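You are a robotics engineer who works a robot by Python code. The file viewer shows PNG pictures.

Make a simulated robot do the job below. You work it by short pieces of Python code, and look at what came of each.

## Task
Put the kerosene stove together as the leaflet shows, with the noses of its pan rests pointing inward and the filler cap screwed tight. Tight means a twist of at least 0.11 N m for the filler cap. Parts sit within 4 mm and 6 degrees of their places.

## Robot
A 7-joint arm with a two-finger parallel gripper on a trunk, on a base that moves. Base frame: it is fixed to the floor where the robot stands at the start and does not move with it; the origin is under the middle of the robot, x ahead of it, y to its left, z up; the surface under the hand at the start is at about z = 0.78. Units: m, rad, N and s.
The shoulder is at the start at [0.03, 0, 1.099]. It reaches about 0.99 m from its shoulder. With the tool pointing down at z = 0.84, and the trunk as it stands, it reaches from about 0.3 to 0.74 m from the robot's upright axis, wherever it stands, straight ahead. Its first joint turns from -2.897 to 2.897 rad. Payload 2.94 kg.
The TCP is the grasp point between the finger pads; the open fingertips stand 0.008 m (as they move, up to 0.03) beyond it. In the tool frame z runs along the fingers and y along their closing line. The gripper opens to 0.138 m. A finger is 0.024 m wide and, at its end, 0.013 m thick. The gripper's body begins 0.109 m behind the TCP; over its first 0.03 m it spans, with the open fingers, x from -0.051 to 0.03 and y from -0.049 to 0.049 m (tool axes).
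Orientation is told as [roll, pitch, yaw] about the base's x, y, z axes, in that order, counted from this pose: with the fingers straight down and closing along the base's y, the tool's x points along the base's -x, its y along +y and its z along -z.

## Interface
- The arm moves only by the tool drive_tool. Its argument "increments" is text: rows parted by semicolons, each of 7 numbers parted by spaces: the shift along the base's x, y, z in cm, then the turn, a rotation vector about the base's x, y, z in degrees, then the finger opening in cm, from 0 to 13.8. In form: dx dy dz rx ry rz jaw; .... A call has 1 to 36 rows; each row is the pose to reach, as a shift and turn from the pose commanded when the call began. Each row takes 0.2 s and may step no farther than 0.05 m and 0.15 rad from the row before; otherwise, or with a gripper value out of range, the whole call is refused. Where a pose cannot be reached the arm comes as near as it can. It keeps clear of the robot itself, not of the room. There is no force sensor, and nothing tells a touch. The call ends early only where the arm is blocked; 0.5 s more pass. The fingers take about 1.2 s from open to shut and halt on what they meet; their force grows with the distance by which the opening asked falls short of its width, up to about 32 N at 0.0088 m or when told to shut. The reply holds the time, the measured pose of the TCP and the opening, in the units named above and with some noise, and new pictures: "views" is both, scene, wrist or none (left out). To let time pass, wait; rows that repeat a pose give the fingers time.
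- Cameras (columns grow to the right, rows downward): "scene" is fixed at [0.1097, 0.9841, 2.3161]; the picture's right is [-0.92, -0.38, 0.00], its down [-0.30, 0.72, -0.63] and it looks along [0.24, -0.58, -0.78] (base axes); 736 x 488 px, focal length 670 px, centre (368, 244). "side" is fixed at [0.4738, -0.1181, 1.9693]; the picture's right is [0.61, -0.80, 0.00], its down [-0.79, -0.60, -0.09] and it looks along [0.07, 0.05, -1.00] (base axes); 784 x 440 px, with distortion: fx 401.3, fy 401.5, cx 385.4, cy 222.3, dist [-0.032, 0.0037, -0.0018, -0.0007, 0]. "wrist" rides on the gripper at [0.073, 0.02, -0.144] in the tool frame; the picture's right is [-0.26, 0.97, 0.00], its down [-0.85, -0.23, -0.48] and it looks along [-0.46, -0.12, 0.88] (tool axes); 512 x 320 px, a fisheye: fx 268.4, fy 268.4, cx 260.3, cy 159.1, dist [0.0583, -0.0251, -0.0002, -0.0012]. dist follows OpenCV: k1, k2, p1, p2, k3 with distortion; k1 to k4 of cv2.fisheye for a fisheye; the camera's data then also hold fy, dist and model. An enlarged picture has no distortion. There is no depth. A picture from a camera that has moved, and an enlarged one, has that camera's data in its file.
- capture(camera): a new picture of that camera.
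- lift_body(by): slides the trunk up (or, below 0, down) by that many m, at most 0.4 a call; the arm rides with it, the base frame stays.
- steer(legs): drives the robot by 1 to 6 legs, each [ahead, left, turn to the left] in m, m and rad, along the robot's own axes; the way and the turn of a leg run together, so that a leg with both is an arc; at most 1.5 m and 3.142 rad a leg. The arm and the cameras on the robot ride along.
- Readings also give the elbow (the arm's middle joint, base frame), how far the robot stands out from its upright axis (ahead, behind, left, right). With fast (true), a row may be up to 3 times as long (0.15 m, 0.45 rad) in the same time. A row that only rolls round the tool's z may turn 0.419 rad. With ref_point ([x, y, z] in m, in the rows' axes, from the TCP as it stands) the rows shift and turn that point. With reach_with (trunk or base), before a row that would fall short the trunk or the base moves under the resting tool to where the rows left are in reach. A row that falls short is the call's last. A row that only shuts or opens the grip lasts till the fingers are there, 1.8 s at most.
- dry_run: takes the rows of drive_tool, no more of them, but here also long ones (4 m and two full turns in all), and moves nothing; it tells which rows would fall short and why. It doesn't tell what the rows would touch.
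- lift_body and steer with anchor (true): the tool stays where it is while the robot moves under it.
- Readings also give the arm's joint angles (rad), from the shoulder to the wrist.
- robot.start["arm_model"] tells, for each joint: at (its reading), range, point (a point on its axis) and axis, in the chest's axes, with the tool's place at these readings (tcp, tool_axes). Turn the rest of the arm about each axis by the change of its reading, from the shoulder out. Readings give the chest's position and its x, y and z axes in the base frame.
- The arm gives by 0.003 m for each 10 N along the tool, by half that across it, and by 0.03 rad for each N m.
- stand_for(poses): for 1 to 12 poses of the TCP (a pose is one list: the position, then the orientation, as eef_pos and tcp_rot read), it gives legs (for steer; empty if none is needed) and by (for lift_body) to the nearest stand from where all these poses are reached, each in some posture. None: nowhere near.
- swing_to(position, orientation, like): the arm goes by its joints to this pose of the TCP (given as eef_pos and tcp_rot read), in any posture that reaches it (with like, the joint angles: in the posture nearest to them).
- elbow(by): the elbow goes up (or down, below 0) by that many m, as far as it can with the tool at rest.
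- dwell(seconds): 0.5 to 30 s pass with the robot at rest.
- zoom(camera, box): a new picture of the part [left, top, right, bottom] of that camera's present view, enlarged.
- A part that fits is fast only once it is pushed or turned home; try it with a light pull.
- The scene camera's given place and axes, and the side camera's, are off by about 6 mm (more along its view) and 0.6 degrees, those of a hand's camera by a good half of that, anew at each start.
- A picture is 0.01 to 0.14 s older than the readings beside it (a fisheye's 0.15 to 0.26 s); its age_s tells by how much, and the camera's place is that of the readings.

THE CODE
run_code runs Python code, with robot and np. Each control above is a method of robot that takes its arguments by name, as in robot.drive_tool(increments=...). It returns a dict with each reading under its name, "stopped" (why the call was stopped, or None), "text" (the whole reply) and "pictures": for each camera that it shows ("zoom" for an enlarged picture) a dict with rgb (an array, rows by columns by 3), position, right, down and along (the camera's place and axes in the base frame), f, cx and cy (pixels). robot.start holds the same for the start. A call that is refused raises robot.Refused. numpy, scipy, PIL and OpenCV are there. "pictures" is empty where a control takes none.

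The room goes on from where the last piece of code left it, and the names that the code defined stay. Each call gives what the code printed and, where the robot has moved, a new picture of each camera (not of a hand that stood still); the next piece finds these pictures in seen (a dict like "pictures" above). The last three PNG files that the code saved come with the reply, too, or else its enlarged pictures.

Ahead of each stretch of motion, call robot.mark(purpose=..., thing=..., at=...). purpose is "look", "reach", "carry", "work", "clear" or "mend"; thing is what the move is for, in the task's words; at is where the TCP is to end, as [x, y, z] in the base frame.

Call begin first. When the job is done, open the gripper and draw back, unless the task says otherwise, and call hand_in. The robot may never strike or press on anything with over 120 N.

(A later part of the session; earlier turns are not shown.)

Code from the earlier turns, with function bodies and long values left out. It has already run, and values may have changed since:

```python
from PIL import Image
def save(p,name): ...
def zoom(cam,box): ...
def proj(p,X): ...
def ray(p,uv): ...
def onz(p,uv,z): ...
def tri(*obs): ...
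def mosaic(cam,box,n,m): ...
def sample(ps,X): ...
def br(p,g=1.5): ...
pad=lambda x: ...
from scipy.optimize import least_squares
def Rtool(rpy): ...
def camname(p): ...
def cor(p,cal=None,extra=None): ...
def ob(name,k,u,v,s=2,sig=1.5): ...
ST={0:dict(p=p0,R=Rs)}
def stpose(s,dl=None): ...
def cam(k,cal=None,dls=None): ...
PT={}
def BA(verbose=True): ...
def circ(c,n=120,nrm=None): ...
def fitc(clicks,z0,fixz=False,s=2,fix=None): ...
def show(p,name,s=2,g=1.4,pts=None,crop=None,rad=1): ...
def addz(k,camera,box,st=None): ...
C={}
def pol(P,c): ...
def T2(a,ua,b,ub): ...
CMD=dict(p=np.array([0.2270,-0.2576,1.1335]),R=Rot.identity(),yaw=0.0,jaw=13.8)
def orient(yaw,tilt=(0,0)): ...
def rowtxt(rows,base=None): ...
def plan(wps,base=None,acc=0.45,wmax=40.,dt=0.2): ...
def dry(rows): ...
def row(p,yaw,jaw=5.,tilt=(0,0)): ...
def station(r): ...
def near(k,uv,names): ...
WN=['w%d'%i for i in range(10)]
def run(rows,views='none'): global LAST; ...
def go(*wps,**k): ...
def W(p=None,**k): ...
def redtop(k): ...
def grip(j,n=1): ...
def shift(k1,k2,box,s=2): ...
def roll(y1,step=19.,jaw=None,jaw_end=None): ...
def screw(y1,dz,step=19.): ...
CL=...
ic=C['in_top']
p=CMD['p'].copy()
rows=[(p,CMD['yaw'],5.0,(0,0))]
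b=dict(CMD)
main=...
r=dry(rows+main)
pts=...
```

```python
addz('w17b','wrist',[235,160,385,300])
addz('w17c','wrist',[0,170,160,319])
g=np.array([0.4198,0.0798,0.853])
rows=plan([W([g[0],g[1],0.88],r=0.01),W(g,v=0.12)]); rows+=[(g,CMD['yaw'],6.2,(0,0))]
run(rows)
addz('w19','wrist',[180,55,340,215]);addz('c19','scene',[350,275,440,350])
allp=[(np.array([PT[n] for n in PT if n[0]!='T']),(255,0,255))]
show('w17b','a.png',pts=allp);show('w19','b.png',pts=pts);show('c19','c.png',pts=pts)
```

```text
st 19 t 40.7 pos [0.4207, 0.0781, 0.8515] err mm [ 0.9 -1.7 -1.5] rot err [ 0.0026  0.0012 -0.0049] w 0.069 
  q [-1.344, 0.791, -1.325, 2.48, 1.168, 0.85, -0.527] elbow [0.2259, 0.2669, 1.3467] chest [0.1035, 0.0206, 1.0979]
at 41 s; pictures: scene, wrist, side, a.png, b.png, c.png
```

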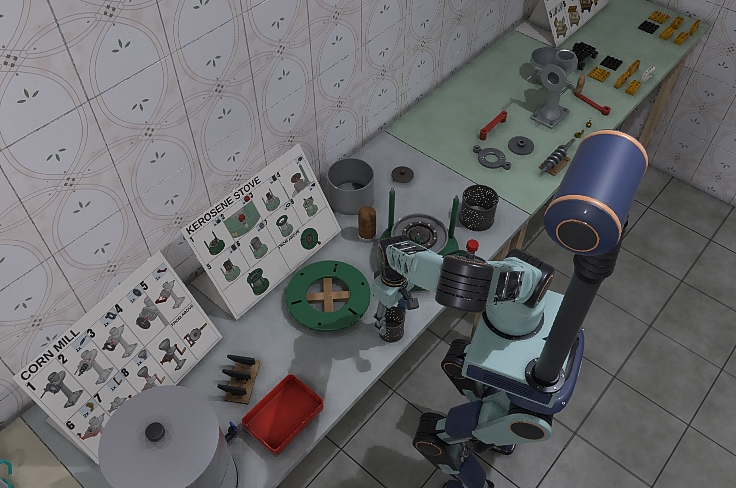

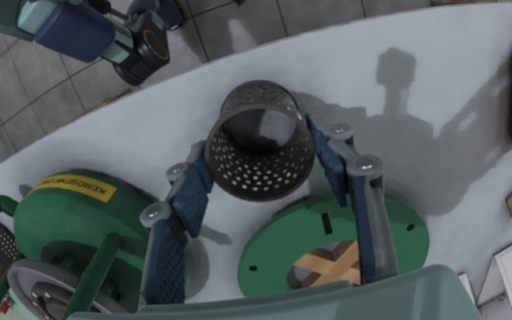

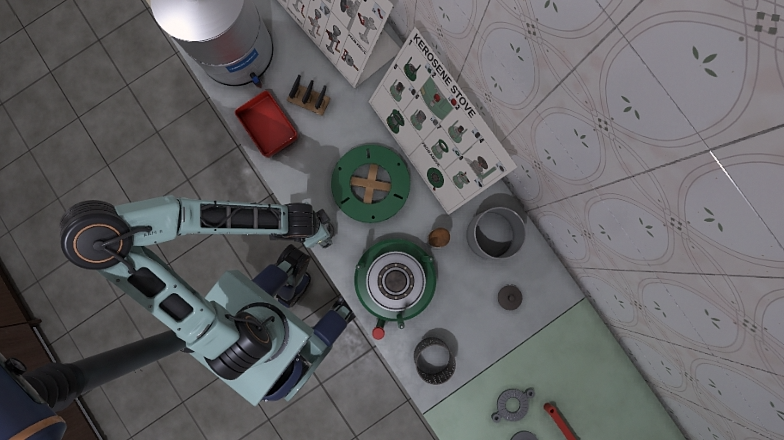

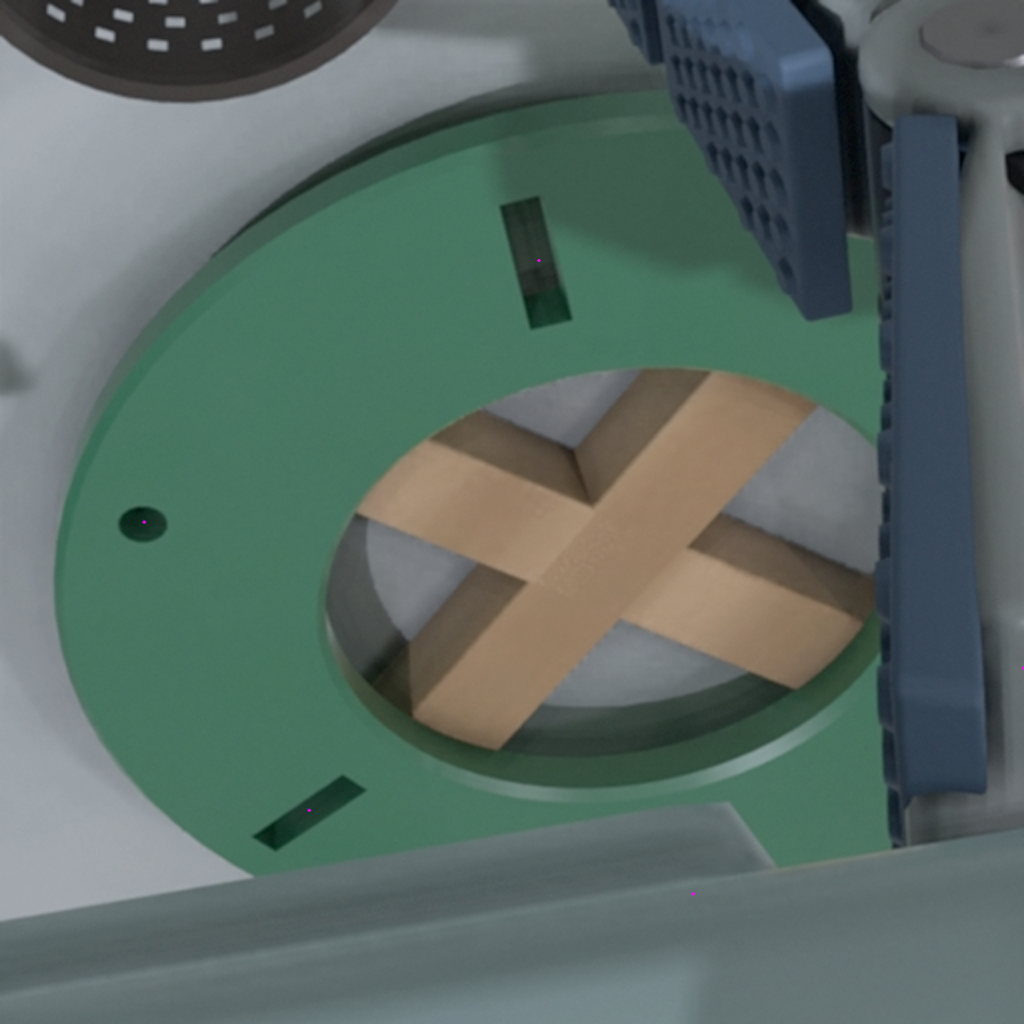

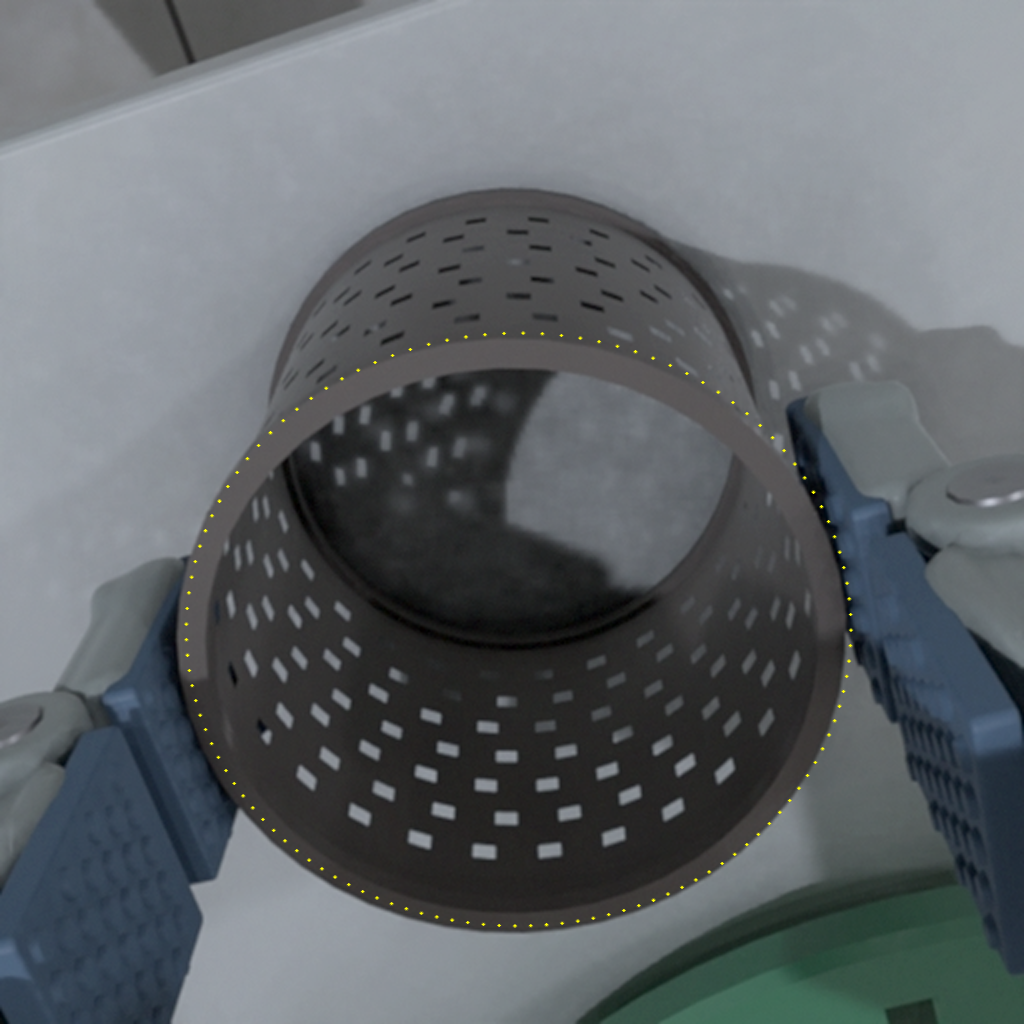

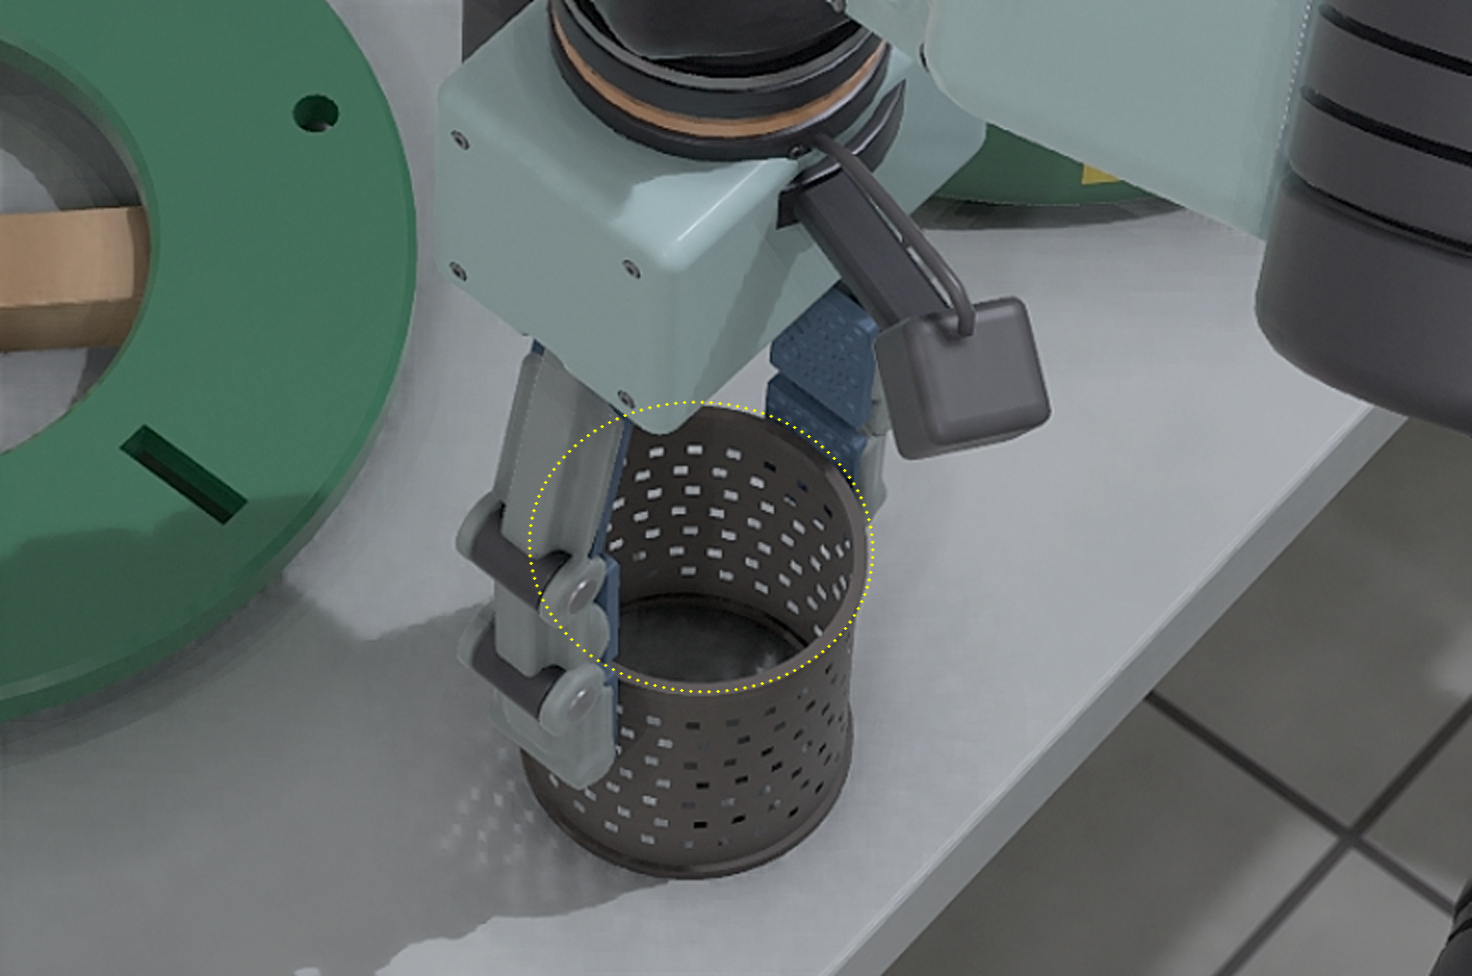

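```python
ob('hB','w17b',143,524,sig=2);ob('s2','w17b',536,264,sig=2.5);ob('s1','w17b',309,813,sig=2.5);ob('hB','c17',316,113);ob('s2','c17',184,474)
sd=BA(False)
sc=np.mean([PT[n] for n in WN],0); print(sc, np.mean([PT[n] for n in ['pinA','pinB','pinC']],0))
robot.mark(purpose='carry',thing='inner perforated sleeve',at=[float(sc[0]),float(sc[1]),0.956])
p=CMD['p'].copy()
rows=plan([W([p[0],p[1],1.125],r=0.09),W([sc[0]-0.0005,sc[1],1.125],r=0.06),W([sc[0]-0.0005,sc[1],0.979],v=0.16)])
r=dry(rows)
if 'every row' in r['text']:
    run(rows)
    addz('w20','wrist',[170,35,350,215]);addz('c20','scene',[380,190,460,265])
    pts=[(circ([*sc[:2],0.8925,0.0383]),(255,255,0)),(np.array([PT[n] for n in WN]),(255,0,255))]
    show('w20','a.png',pts=pts,g=1.8);show('c20','b.png',pts=pts,g=1.8)
```

```text
[ 0.4395 -0.1761  0.8939] [ 0.4396 -0.1762  1.0117]
every row is in reach
st 20 t 44.5 pos [0.4391, -0.1769, 0.9781] err mm [ 0.1 -0.8 -0.9] rot err [ 0.0035  0.0008 -0.0049] w 0.069 
  q [-1.492, -0.279, -1.936, 2.162, -0.332, 0.906, 0.106] elbow [0.1572, -0.0924, 1.4365] chest [0.1037, 0.0204, 1.098]
at 44 s; pictures: scene, wrist, side, a.png, b.png
```

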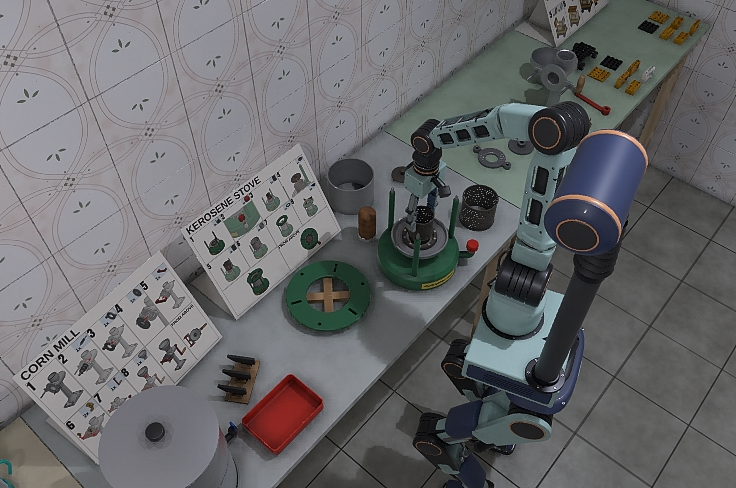

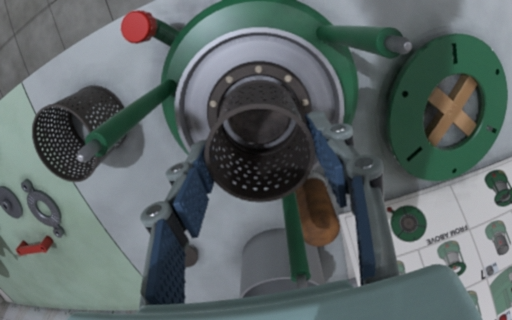

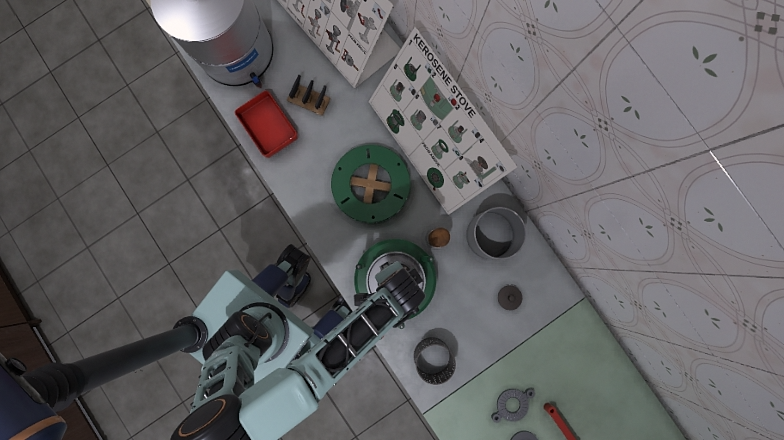

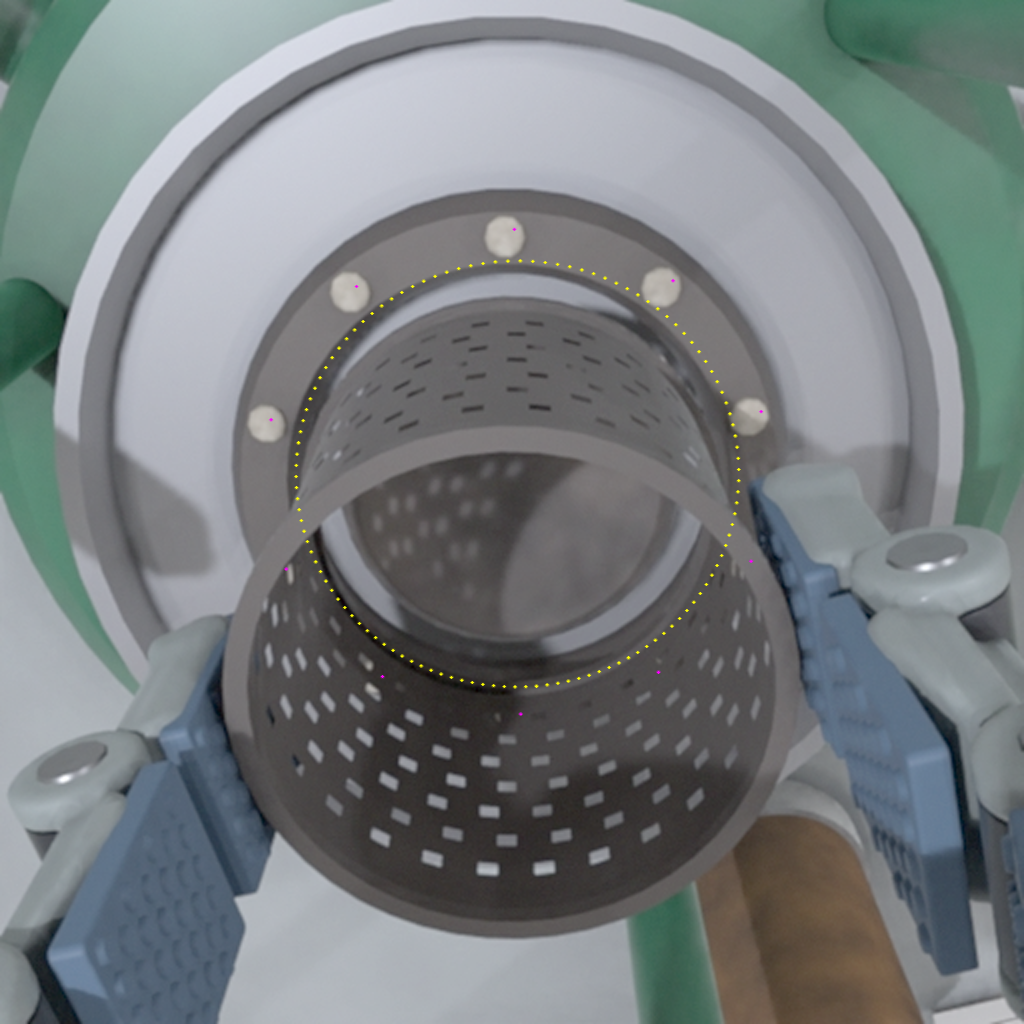

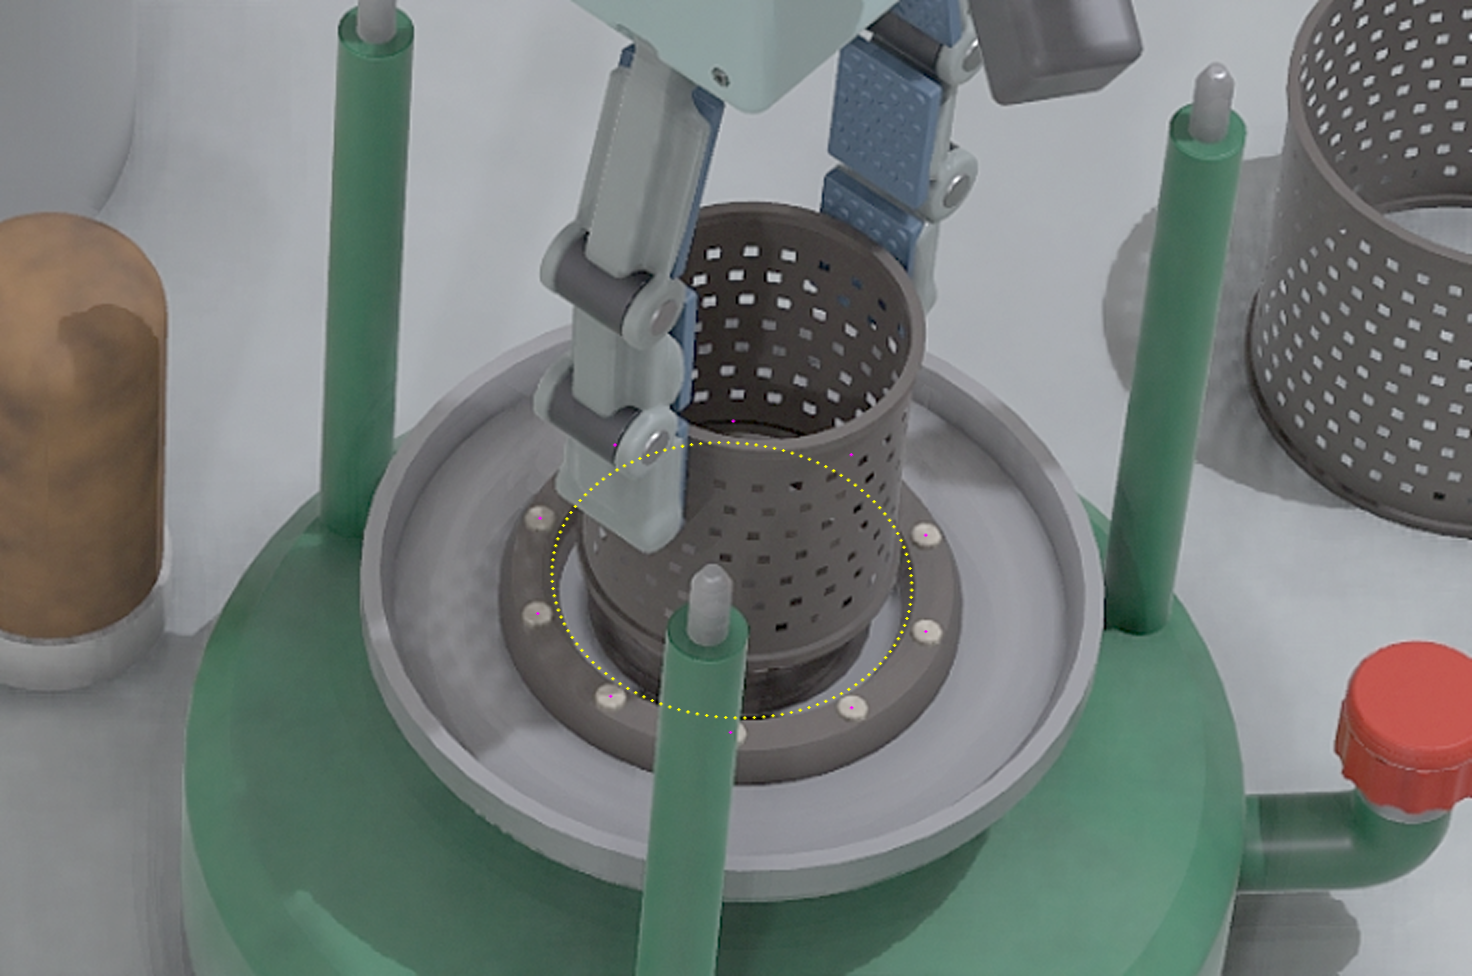

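```python
addz('w20b','wrist',[170,35,350,215]); print(shift('w20','w20b',(230,150,800,300)))
def refine_station(s,obs,sp=.001,sr=.002):
    # obs: (world point, picture key, uv (2x), sigma px)
    def f(d):
        r=[d[:3]/sr,d[3:]/sp]
        for X,k,uv,sg in obs: r.append((proj(cam(k,None,{s:d}),X)*2-np.array(uv))/sg)
        return np.concatenate(r)
    o=least_squares(f,np.zeros(6),x_scale=1e-3); ST[s]['d']=o.x; print('station',s,o.x,'res',np.round(o.fun[6:],1)); return o.x
ws=[(504,238),(661,289),(750,417),(350,293),(266,425)]
refine_station(20,[(PT[near('w20',uv,WN)],'w20',uv,1.5) for uv in ws])
top=fitc({'w20':[(223,680),(802,665),(512,938),(512,425),(300,508),(735,508)],'c20':[(926,330),(765,202),(770,452)]},0.975)
bot=fitc({'w20':[(515,297),(360,373),(665,368)],'c20':[(582,545),(770,666),(899,565)]},0.906,fix={3:top[3]})
P,R=stpose(20); print(P,R.T@(top[:3]-P),R.T@(bot[:3]-P),R[:,2])
pts=[(circ(top),(255,255,0)),(circ(bot),(0,255,255)),(np.array([PT[n] for n in WN]),(255,0,255))]
show('w20','a.png',pts=pts,g=1.8);show('c20','b.png',pts=pts,g=1.8)
```

```text
(array([-0.02, -0.  ], dtype=float32), 1.0)
station 20 [ 0.0006  0.0003 -0.0001 -0.0003  0.002   0.0016] res [ 0.8 -0.5  1.  -0.7  0.2  0.3 -0.7  0.5 -0.9  0.4]
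[ 0.4384 -0.1743  0.976   0.0347] rms mm 0.32
[ 0.4385 -0.1751  0.9069  0.0347] rms mm 0.78
[ 0.4388 -0.1749  0.9797] [0.0006 0.0004 0.0037] [ 0.0001 -0.0005  0.0728] [-0.0011  0.0041 -1.    ]
at 44 s; pictures: a.png, b.png
```

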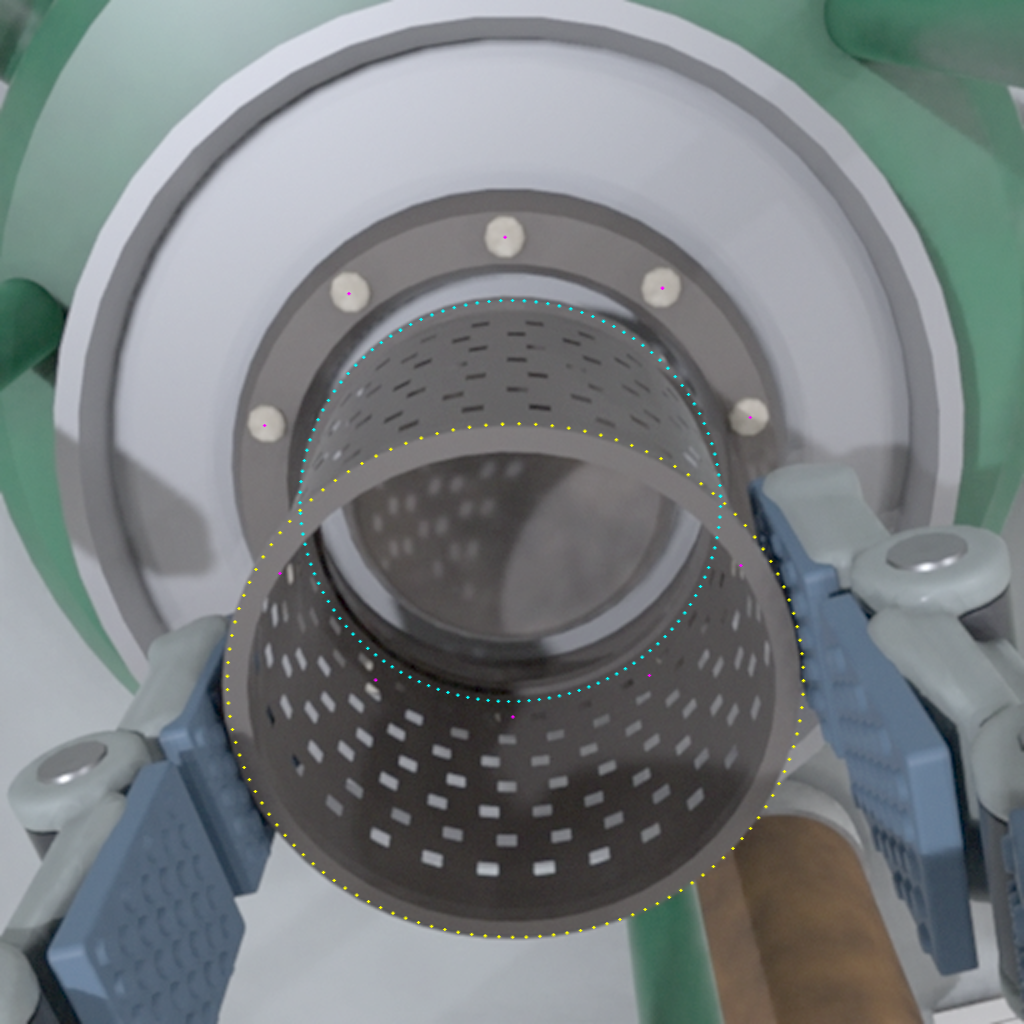

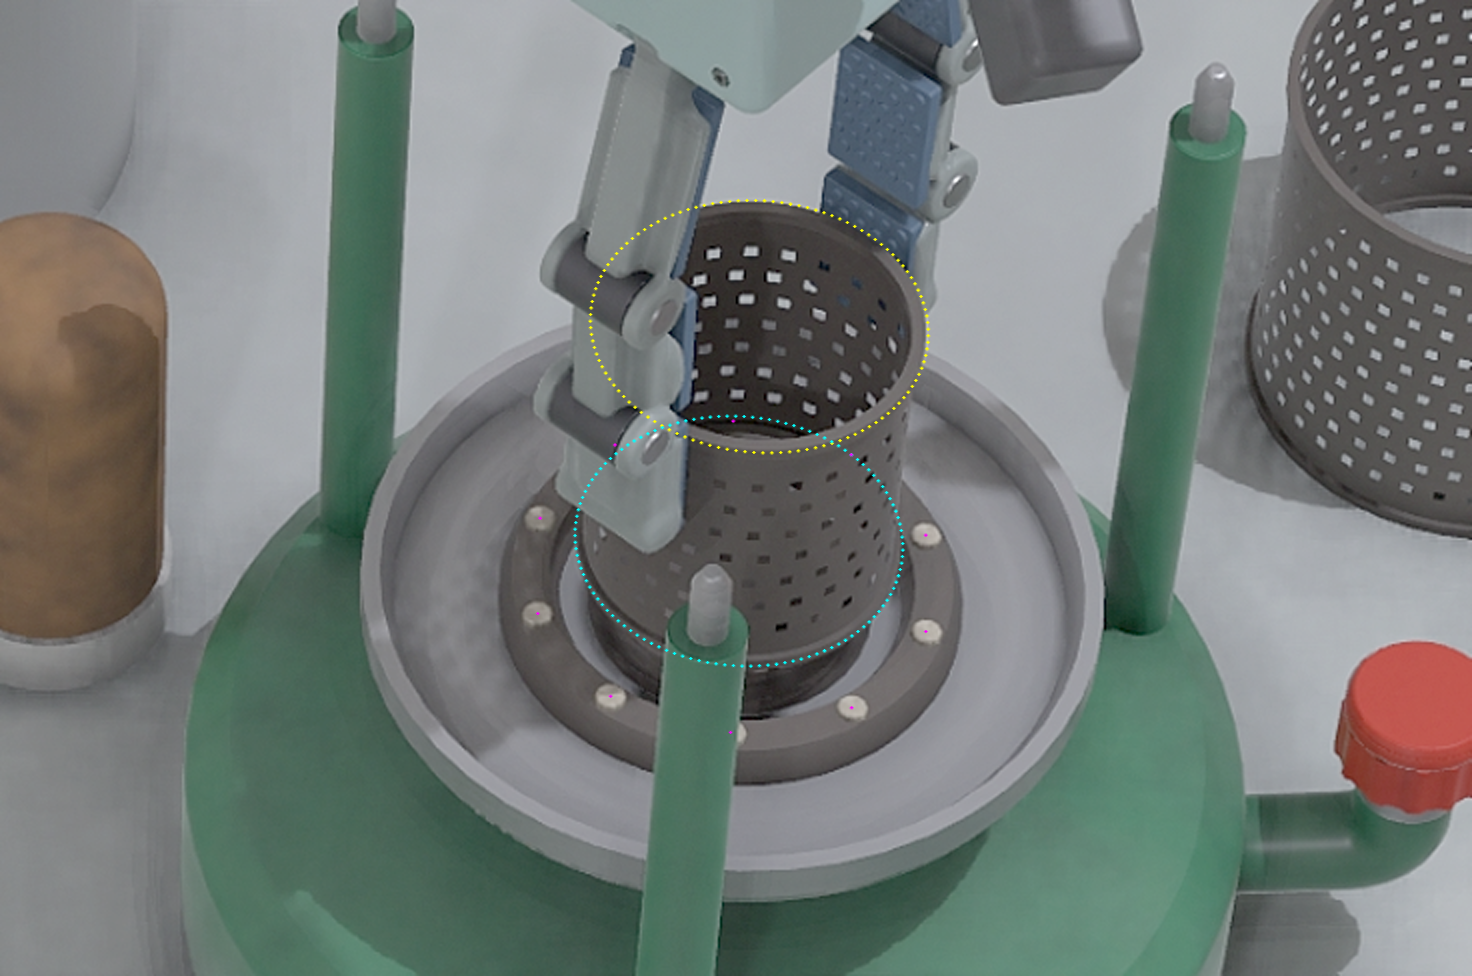

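```python
p=CMD['p']+np.array([0.001,-0.001,0])
go(W([p[0],p[1],0.972],v=0.05,r=0.004),W([p[0],p[1],0.9538],v=0.035))
addz('w21','wrist',[170,35,350,215]);addz('c21','scene',[380,190,460,265])
pts=[(circ([*sc[:2],0.8825+0.0695,0.0345]),(255,255,0))]
show('w21','a.png',g=1.8,pts=pts);show('c21','b.png',g=1.8,pts=pts)
```

```text
st 21 t 45.5 pos [0.4393, -0.1771, 0.9561] err mm [-0.7 -0.   2.3] rot err [ 0.0035  0.0008 -0.0049] w 0.069 
  q [-1.559, -0.339, -1.997, 2.183, -0.412, 0.859, 0.171] elbow [0.1646, -0.1097, 1.434] chest [0.1032, 0.0207, 1.0981]
at 46 s; pictures: scene, wrist, side, a.png, b.png
```

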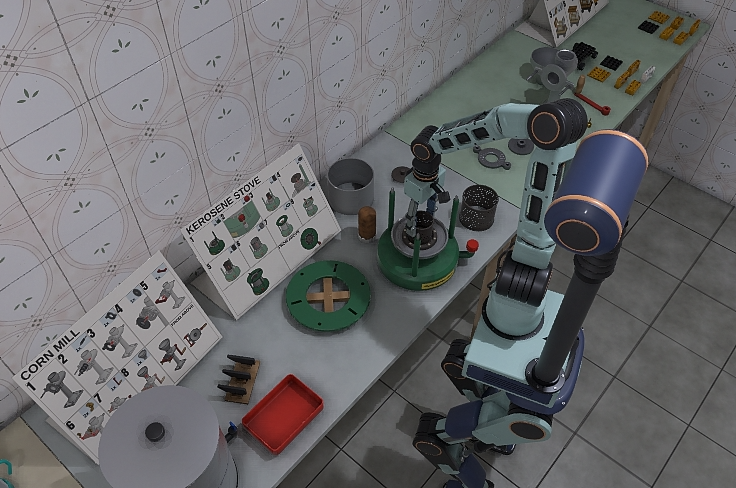

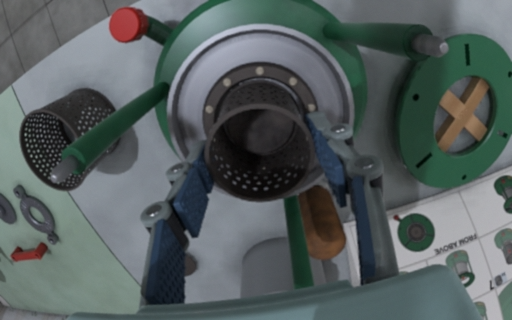

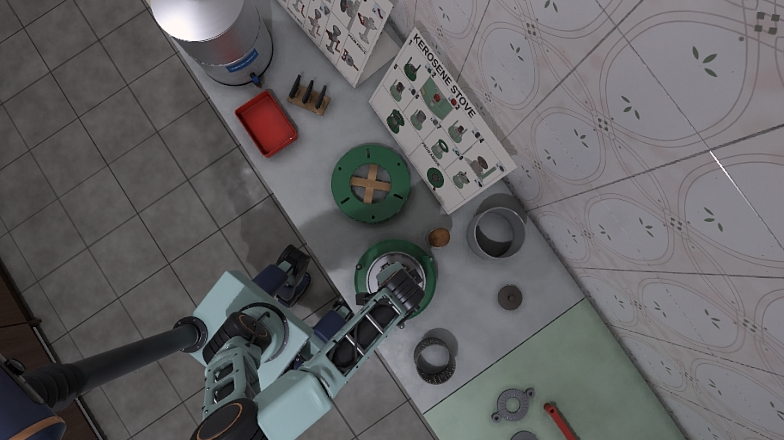

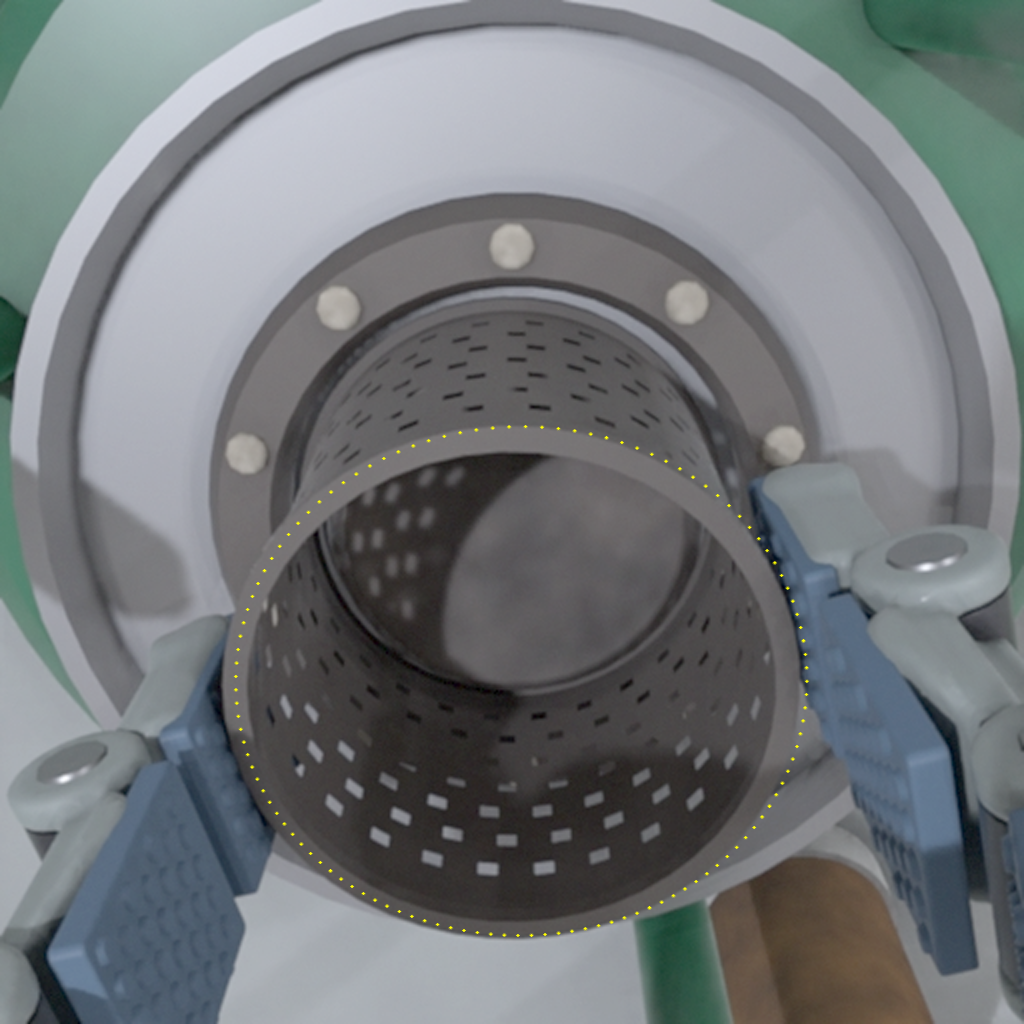

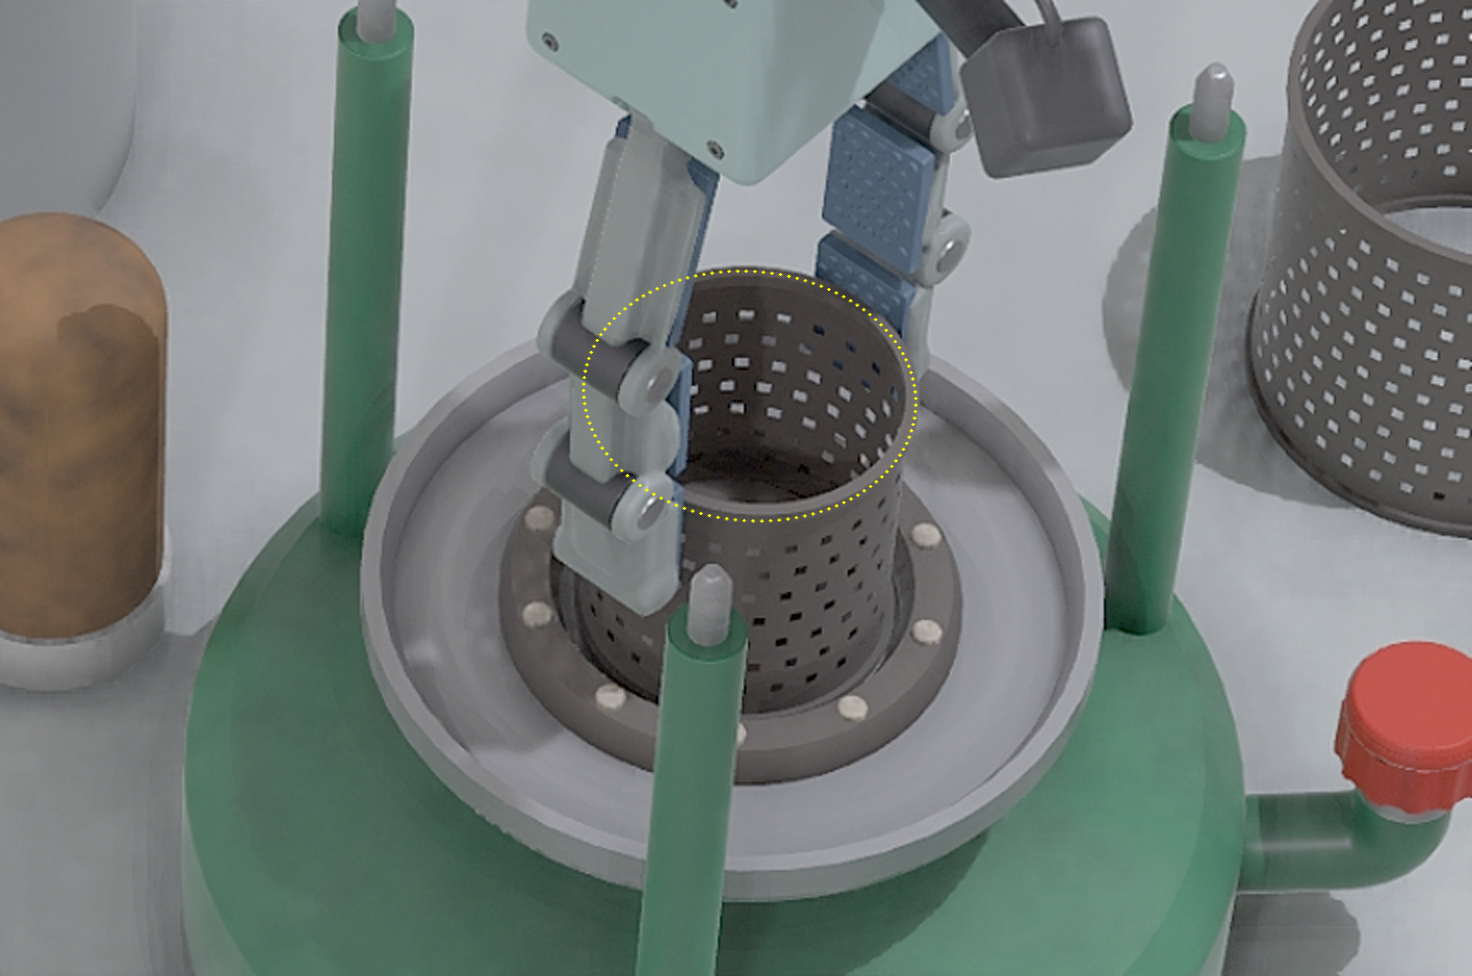

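```python
robot.mark(purpose='clear',thing='inner perforated sleeve',at=[0.439,-0.176,1.06])
p=CMD['p'].copy(); kb=PT['knob']; print(kb)
rows=[(p,CMD['yaw'],8.8,(0,0))]
b=dict(CMD);b['jaw']=8.8
main=plan([W([p[0],p[1],1.075],r=0.05),W([0.51,-0.31,1.075],r=0.05),W([kb[0],kb[1],1.02],jaw=3.0,r=0.1),W([kb[0],kb[1],0.853],yaw=-25)],base=b)
print(len(main)); r=dry(rows+main)
if 'every row' in r['text']:
    run(rows)
    robot.mark(purpose='reach',thing='lid disc',at=[float(kb[0]),float(kb[1]),0.822])
    run(main)
    addz('w23','wrist',[200,65,330,195]);addz('c23','scene',[365,135,440,195]);addz('c23s','scene',[380,190,460,265])
    pts=[(circ([*kb[:2],0.791,0.036]),(255,255,0)),(kb,(255,0,255))]
    show('w23','a.png',pts=pts);show('c23','b.png',pts=pts);show('c23s','c.png',pts=[(circ([*sc[:2],0.953,0.0345]),(255,255,0))])
```

```text
[ 0.5995 -0.4759  0.8072]
16
every row is in reach
st 22 t 46.3 pos [0.4395, -0.1789, 0.9534] err mm [-0.5 -1.8 -0.4] rot err [ 0.0035  0.0008 -0.0049] w 0.0877 
  q [-1.562, -0.342, -2.0, 2.187, -0.415, 0.855, 0.175] elbow [0.1631, -0.115, 1.435] chest [0.1036, 0.0206, 1.0979]
st 23 t 50.0 pos [0.5997, -0.4762, 0.853] err mm [ 0.2 -0.3  0. ] rot err [ 0.0009 -0.0004  0.0003] w 0.0305 
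  q [-2.016, -1.293, -2.211, 0.789, -0.908, 1.356, -0.068] elbow [0.3102, -0.2858, 1.1797] chest [0.1024, 0.0198, 1.0995]
at 50 s; pictures: scene, wrist, side, a.png, b.png, c.png
```

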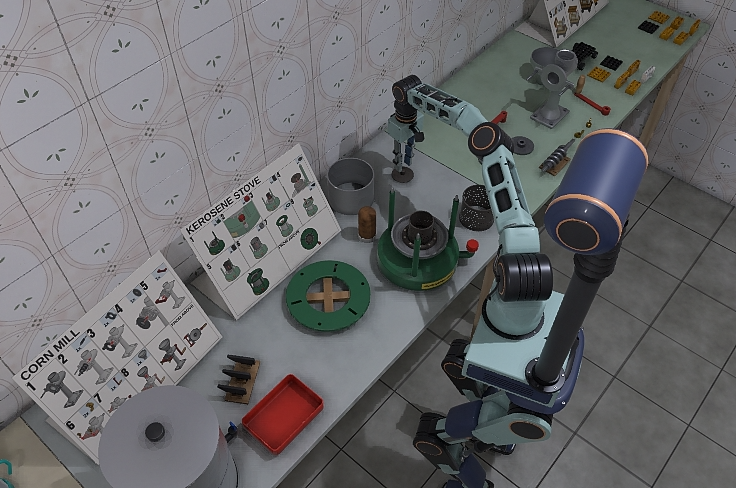

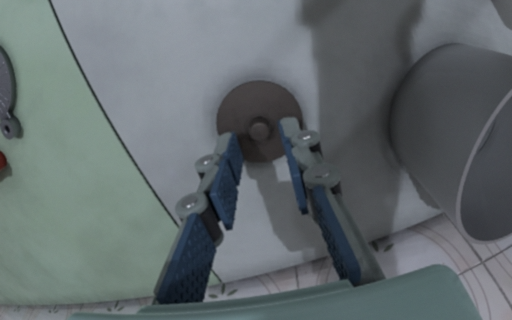

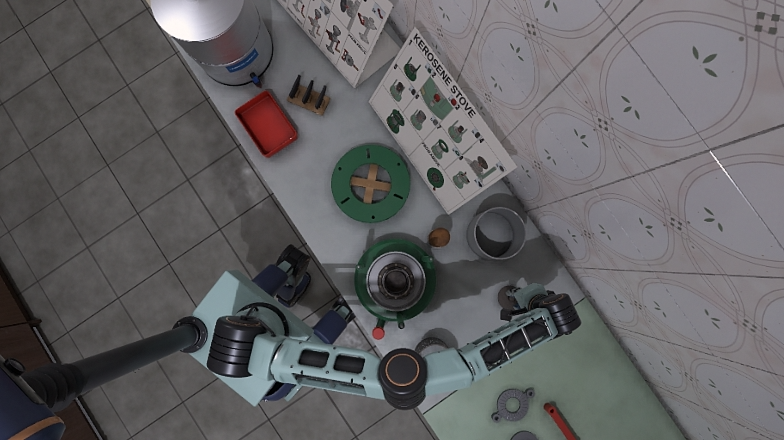

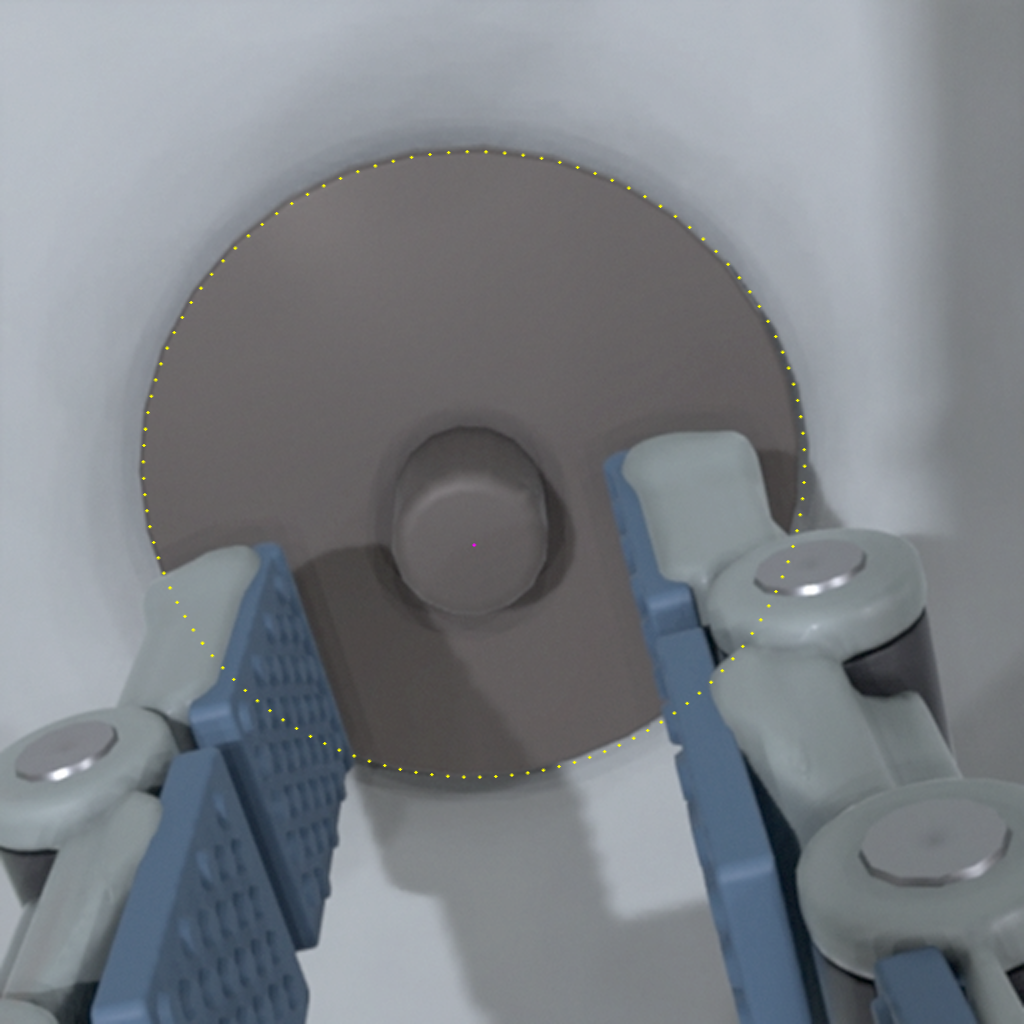

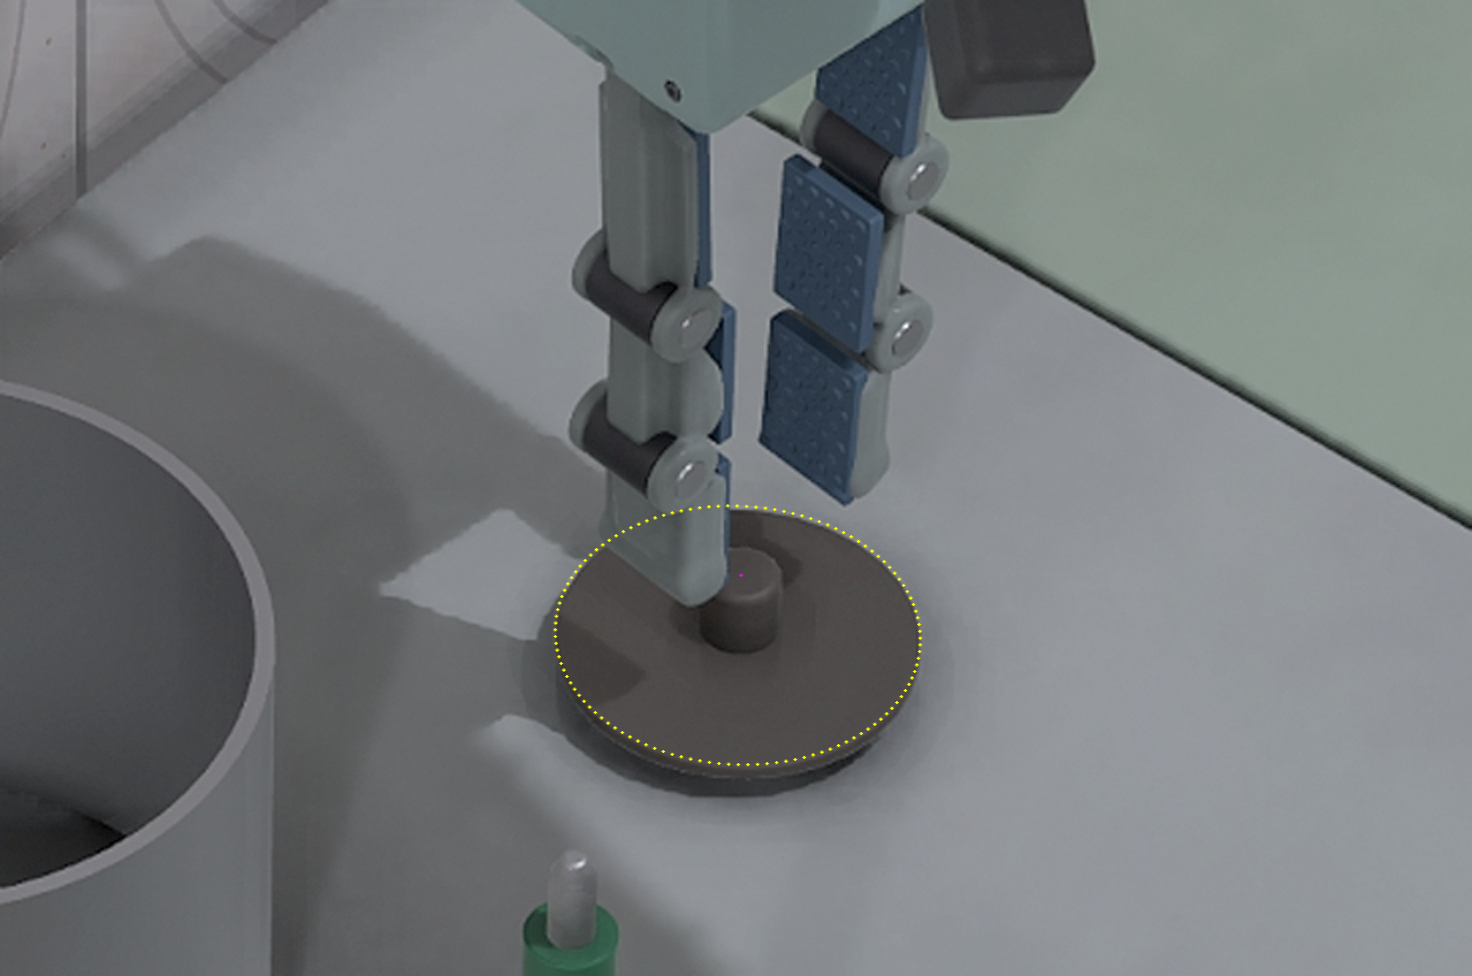

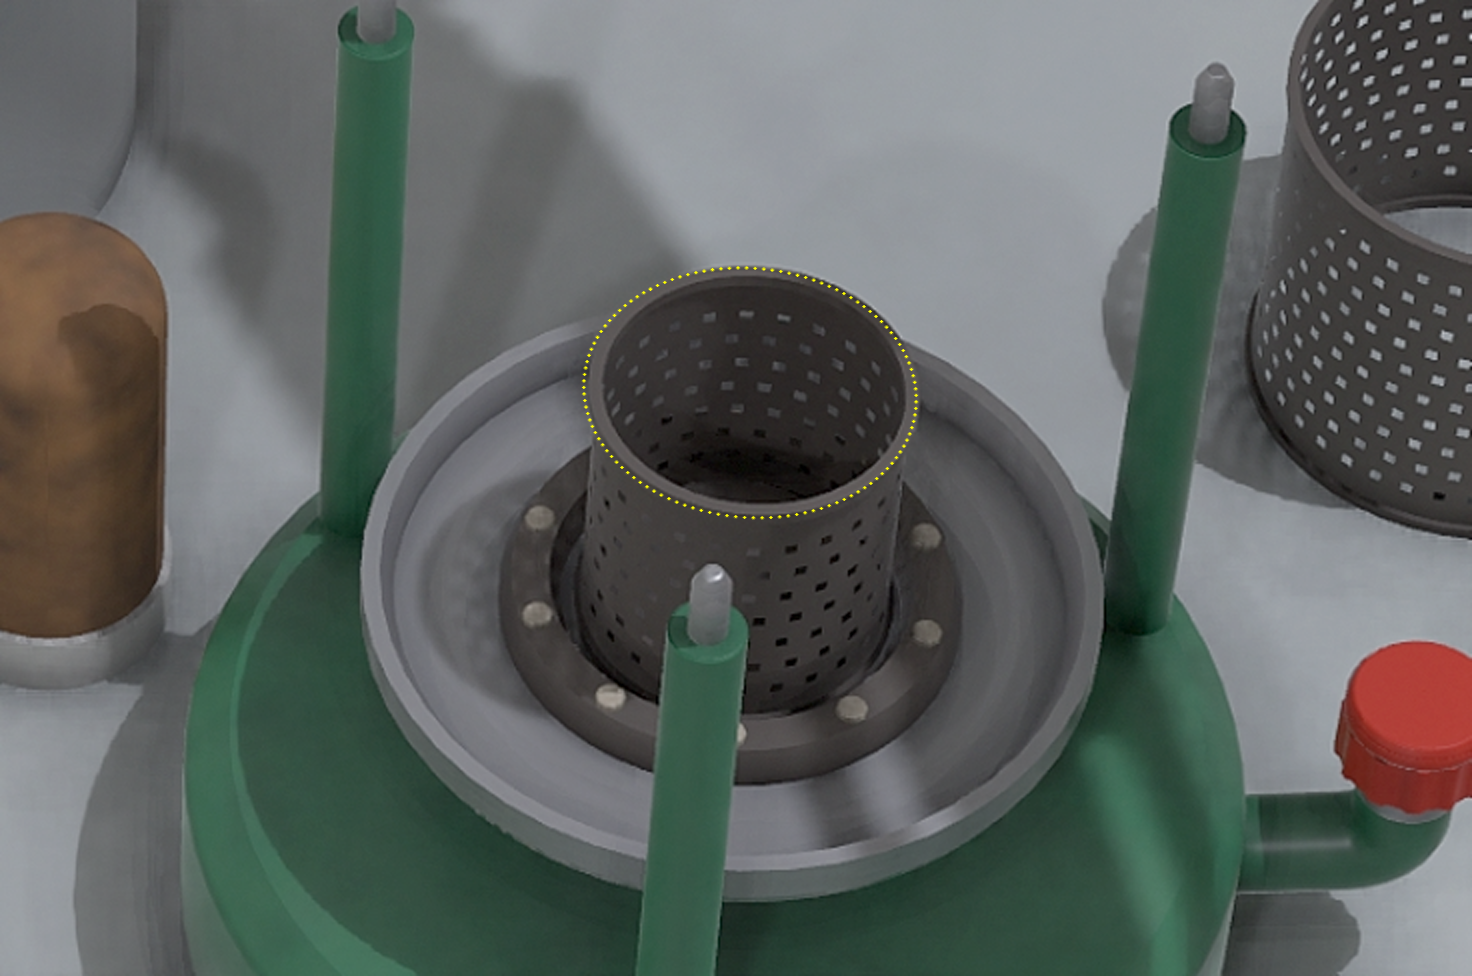

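```python
addz('s23','side',[355,242,440,318])
P,R=stpose(23)
for a,b in [((349,760),(760,441)),((277,546),(848,504))]:
    X=T2('w23',a,'c23',b); print(R.T@(X-P))
robot.mark(purpose='reach',thing='lid disc',at=[float(kb[0]),float(kb[1]),0.822])
g=CMD['p']+np.array([-0.0001,0.0001,0]); g[2]=0.8225
rows=plan([W(g,v=0.08)]); rows+=[(g,CMD['yaw'],0.8,(0,0))]
r=dry(rows)
if 'every row' in r['text']:
    run(rows)
    addz('w24','wrist',[190,65,340,215]);addz('c24','scene',[365,135,440,195])
    show('w24','a.png');show('c24','b.png')
show('s23','c.png',pts=[(circ([*sc[:2],0.953,0.0345]),(255,255,0)),(np.array([PT[n] for n in WN+['pinA','pinC']]),(255,0,255))])
```

```text
[ 0.6036 -0.4954  0.8245] [0.0001 0.0001]
[-0.0117 -0.0158  0.0285]
[ 0.5819 -0.4853  0.8249] [0.0003 0.0003]
[ 0.0123 -0.0158  0.0281]
every row is in reach
st 24 t 51.8 pos [0.5989, -0.4748, 0.8221] err mm [-0.5  1.  -0.4] rot err [0.0013 0.0005 0.0003] w 0.0155 
  q [-2.012, -1.332, -2.222, 0.806, -0.927, 1.309, -0.058] elbow [0.3081, -0.2904, 1.1643] chest [0.1025, 0.0198, 1.0995]
at 52 s; pictures: scene, wrist, side, a.png, b.png, c.png
```

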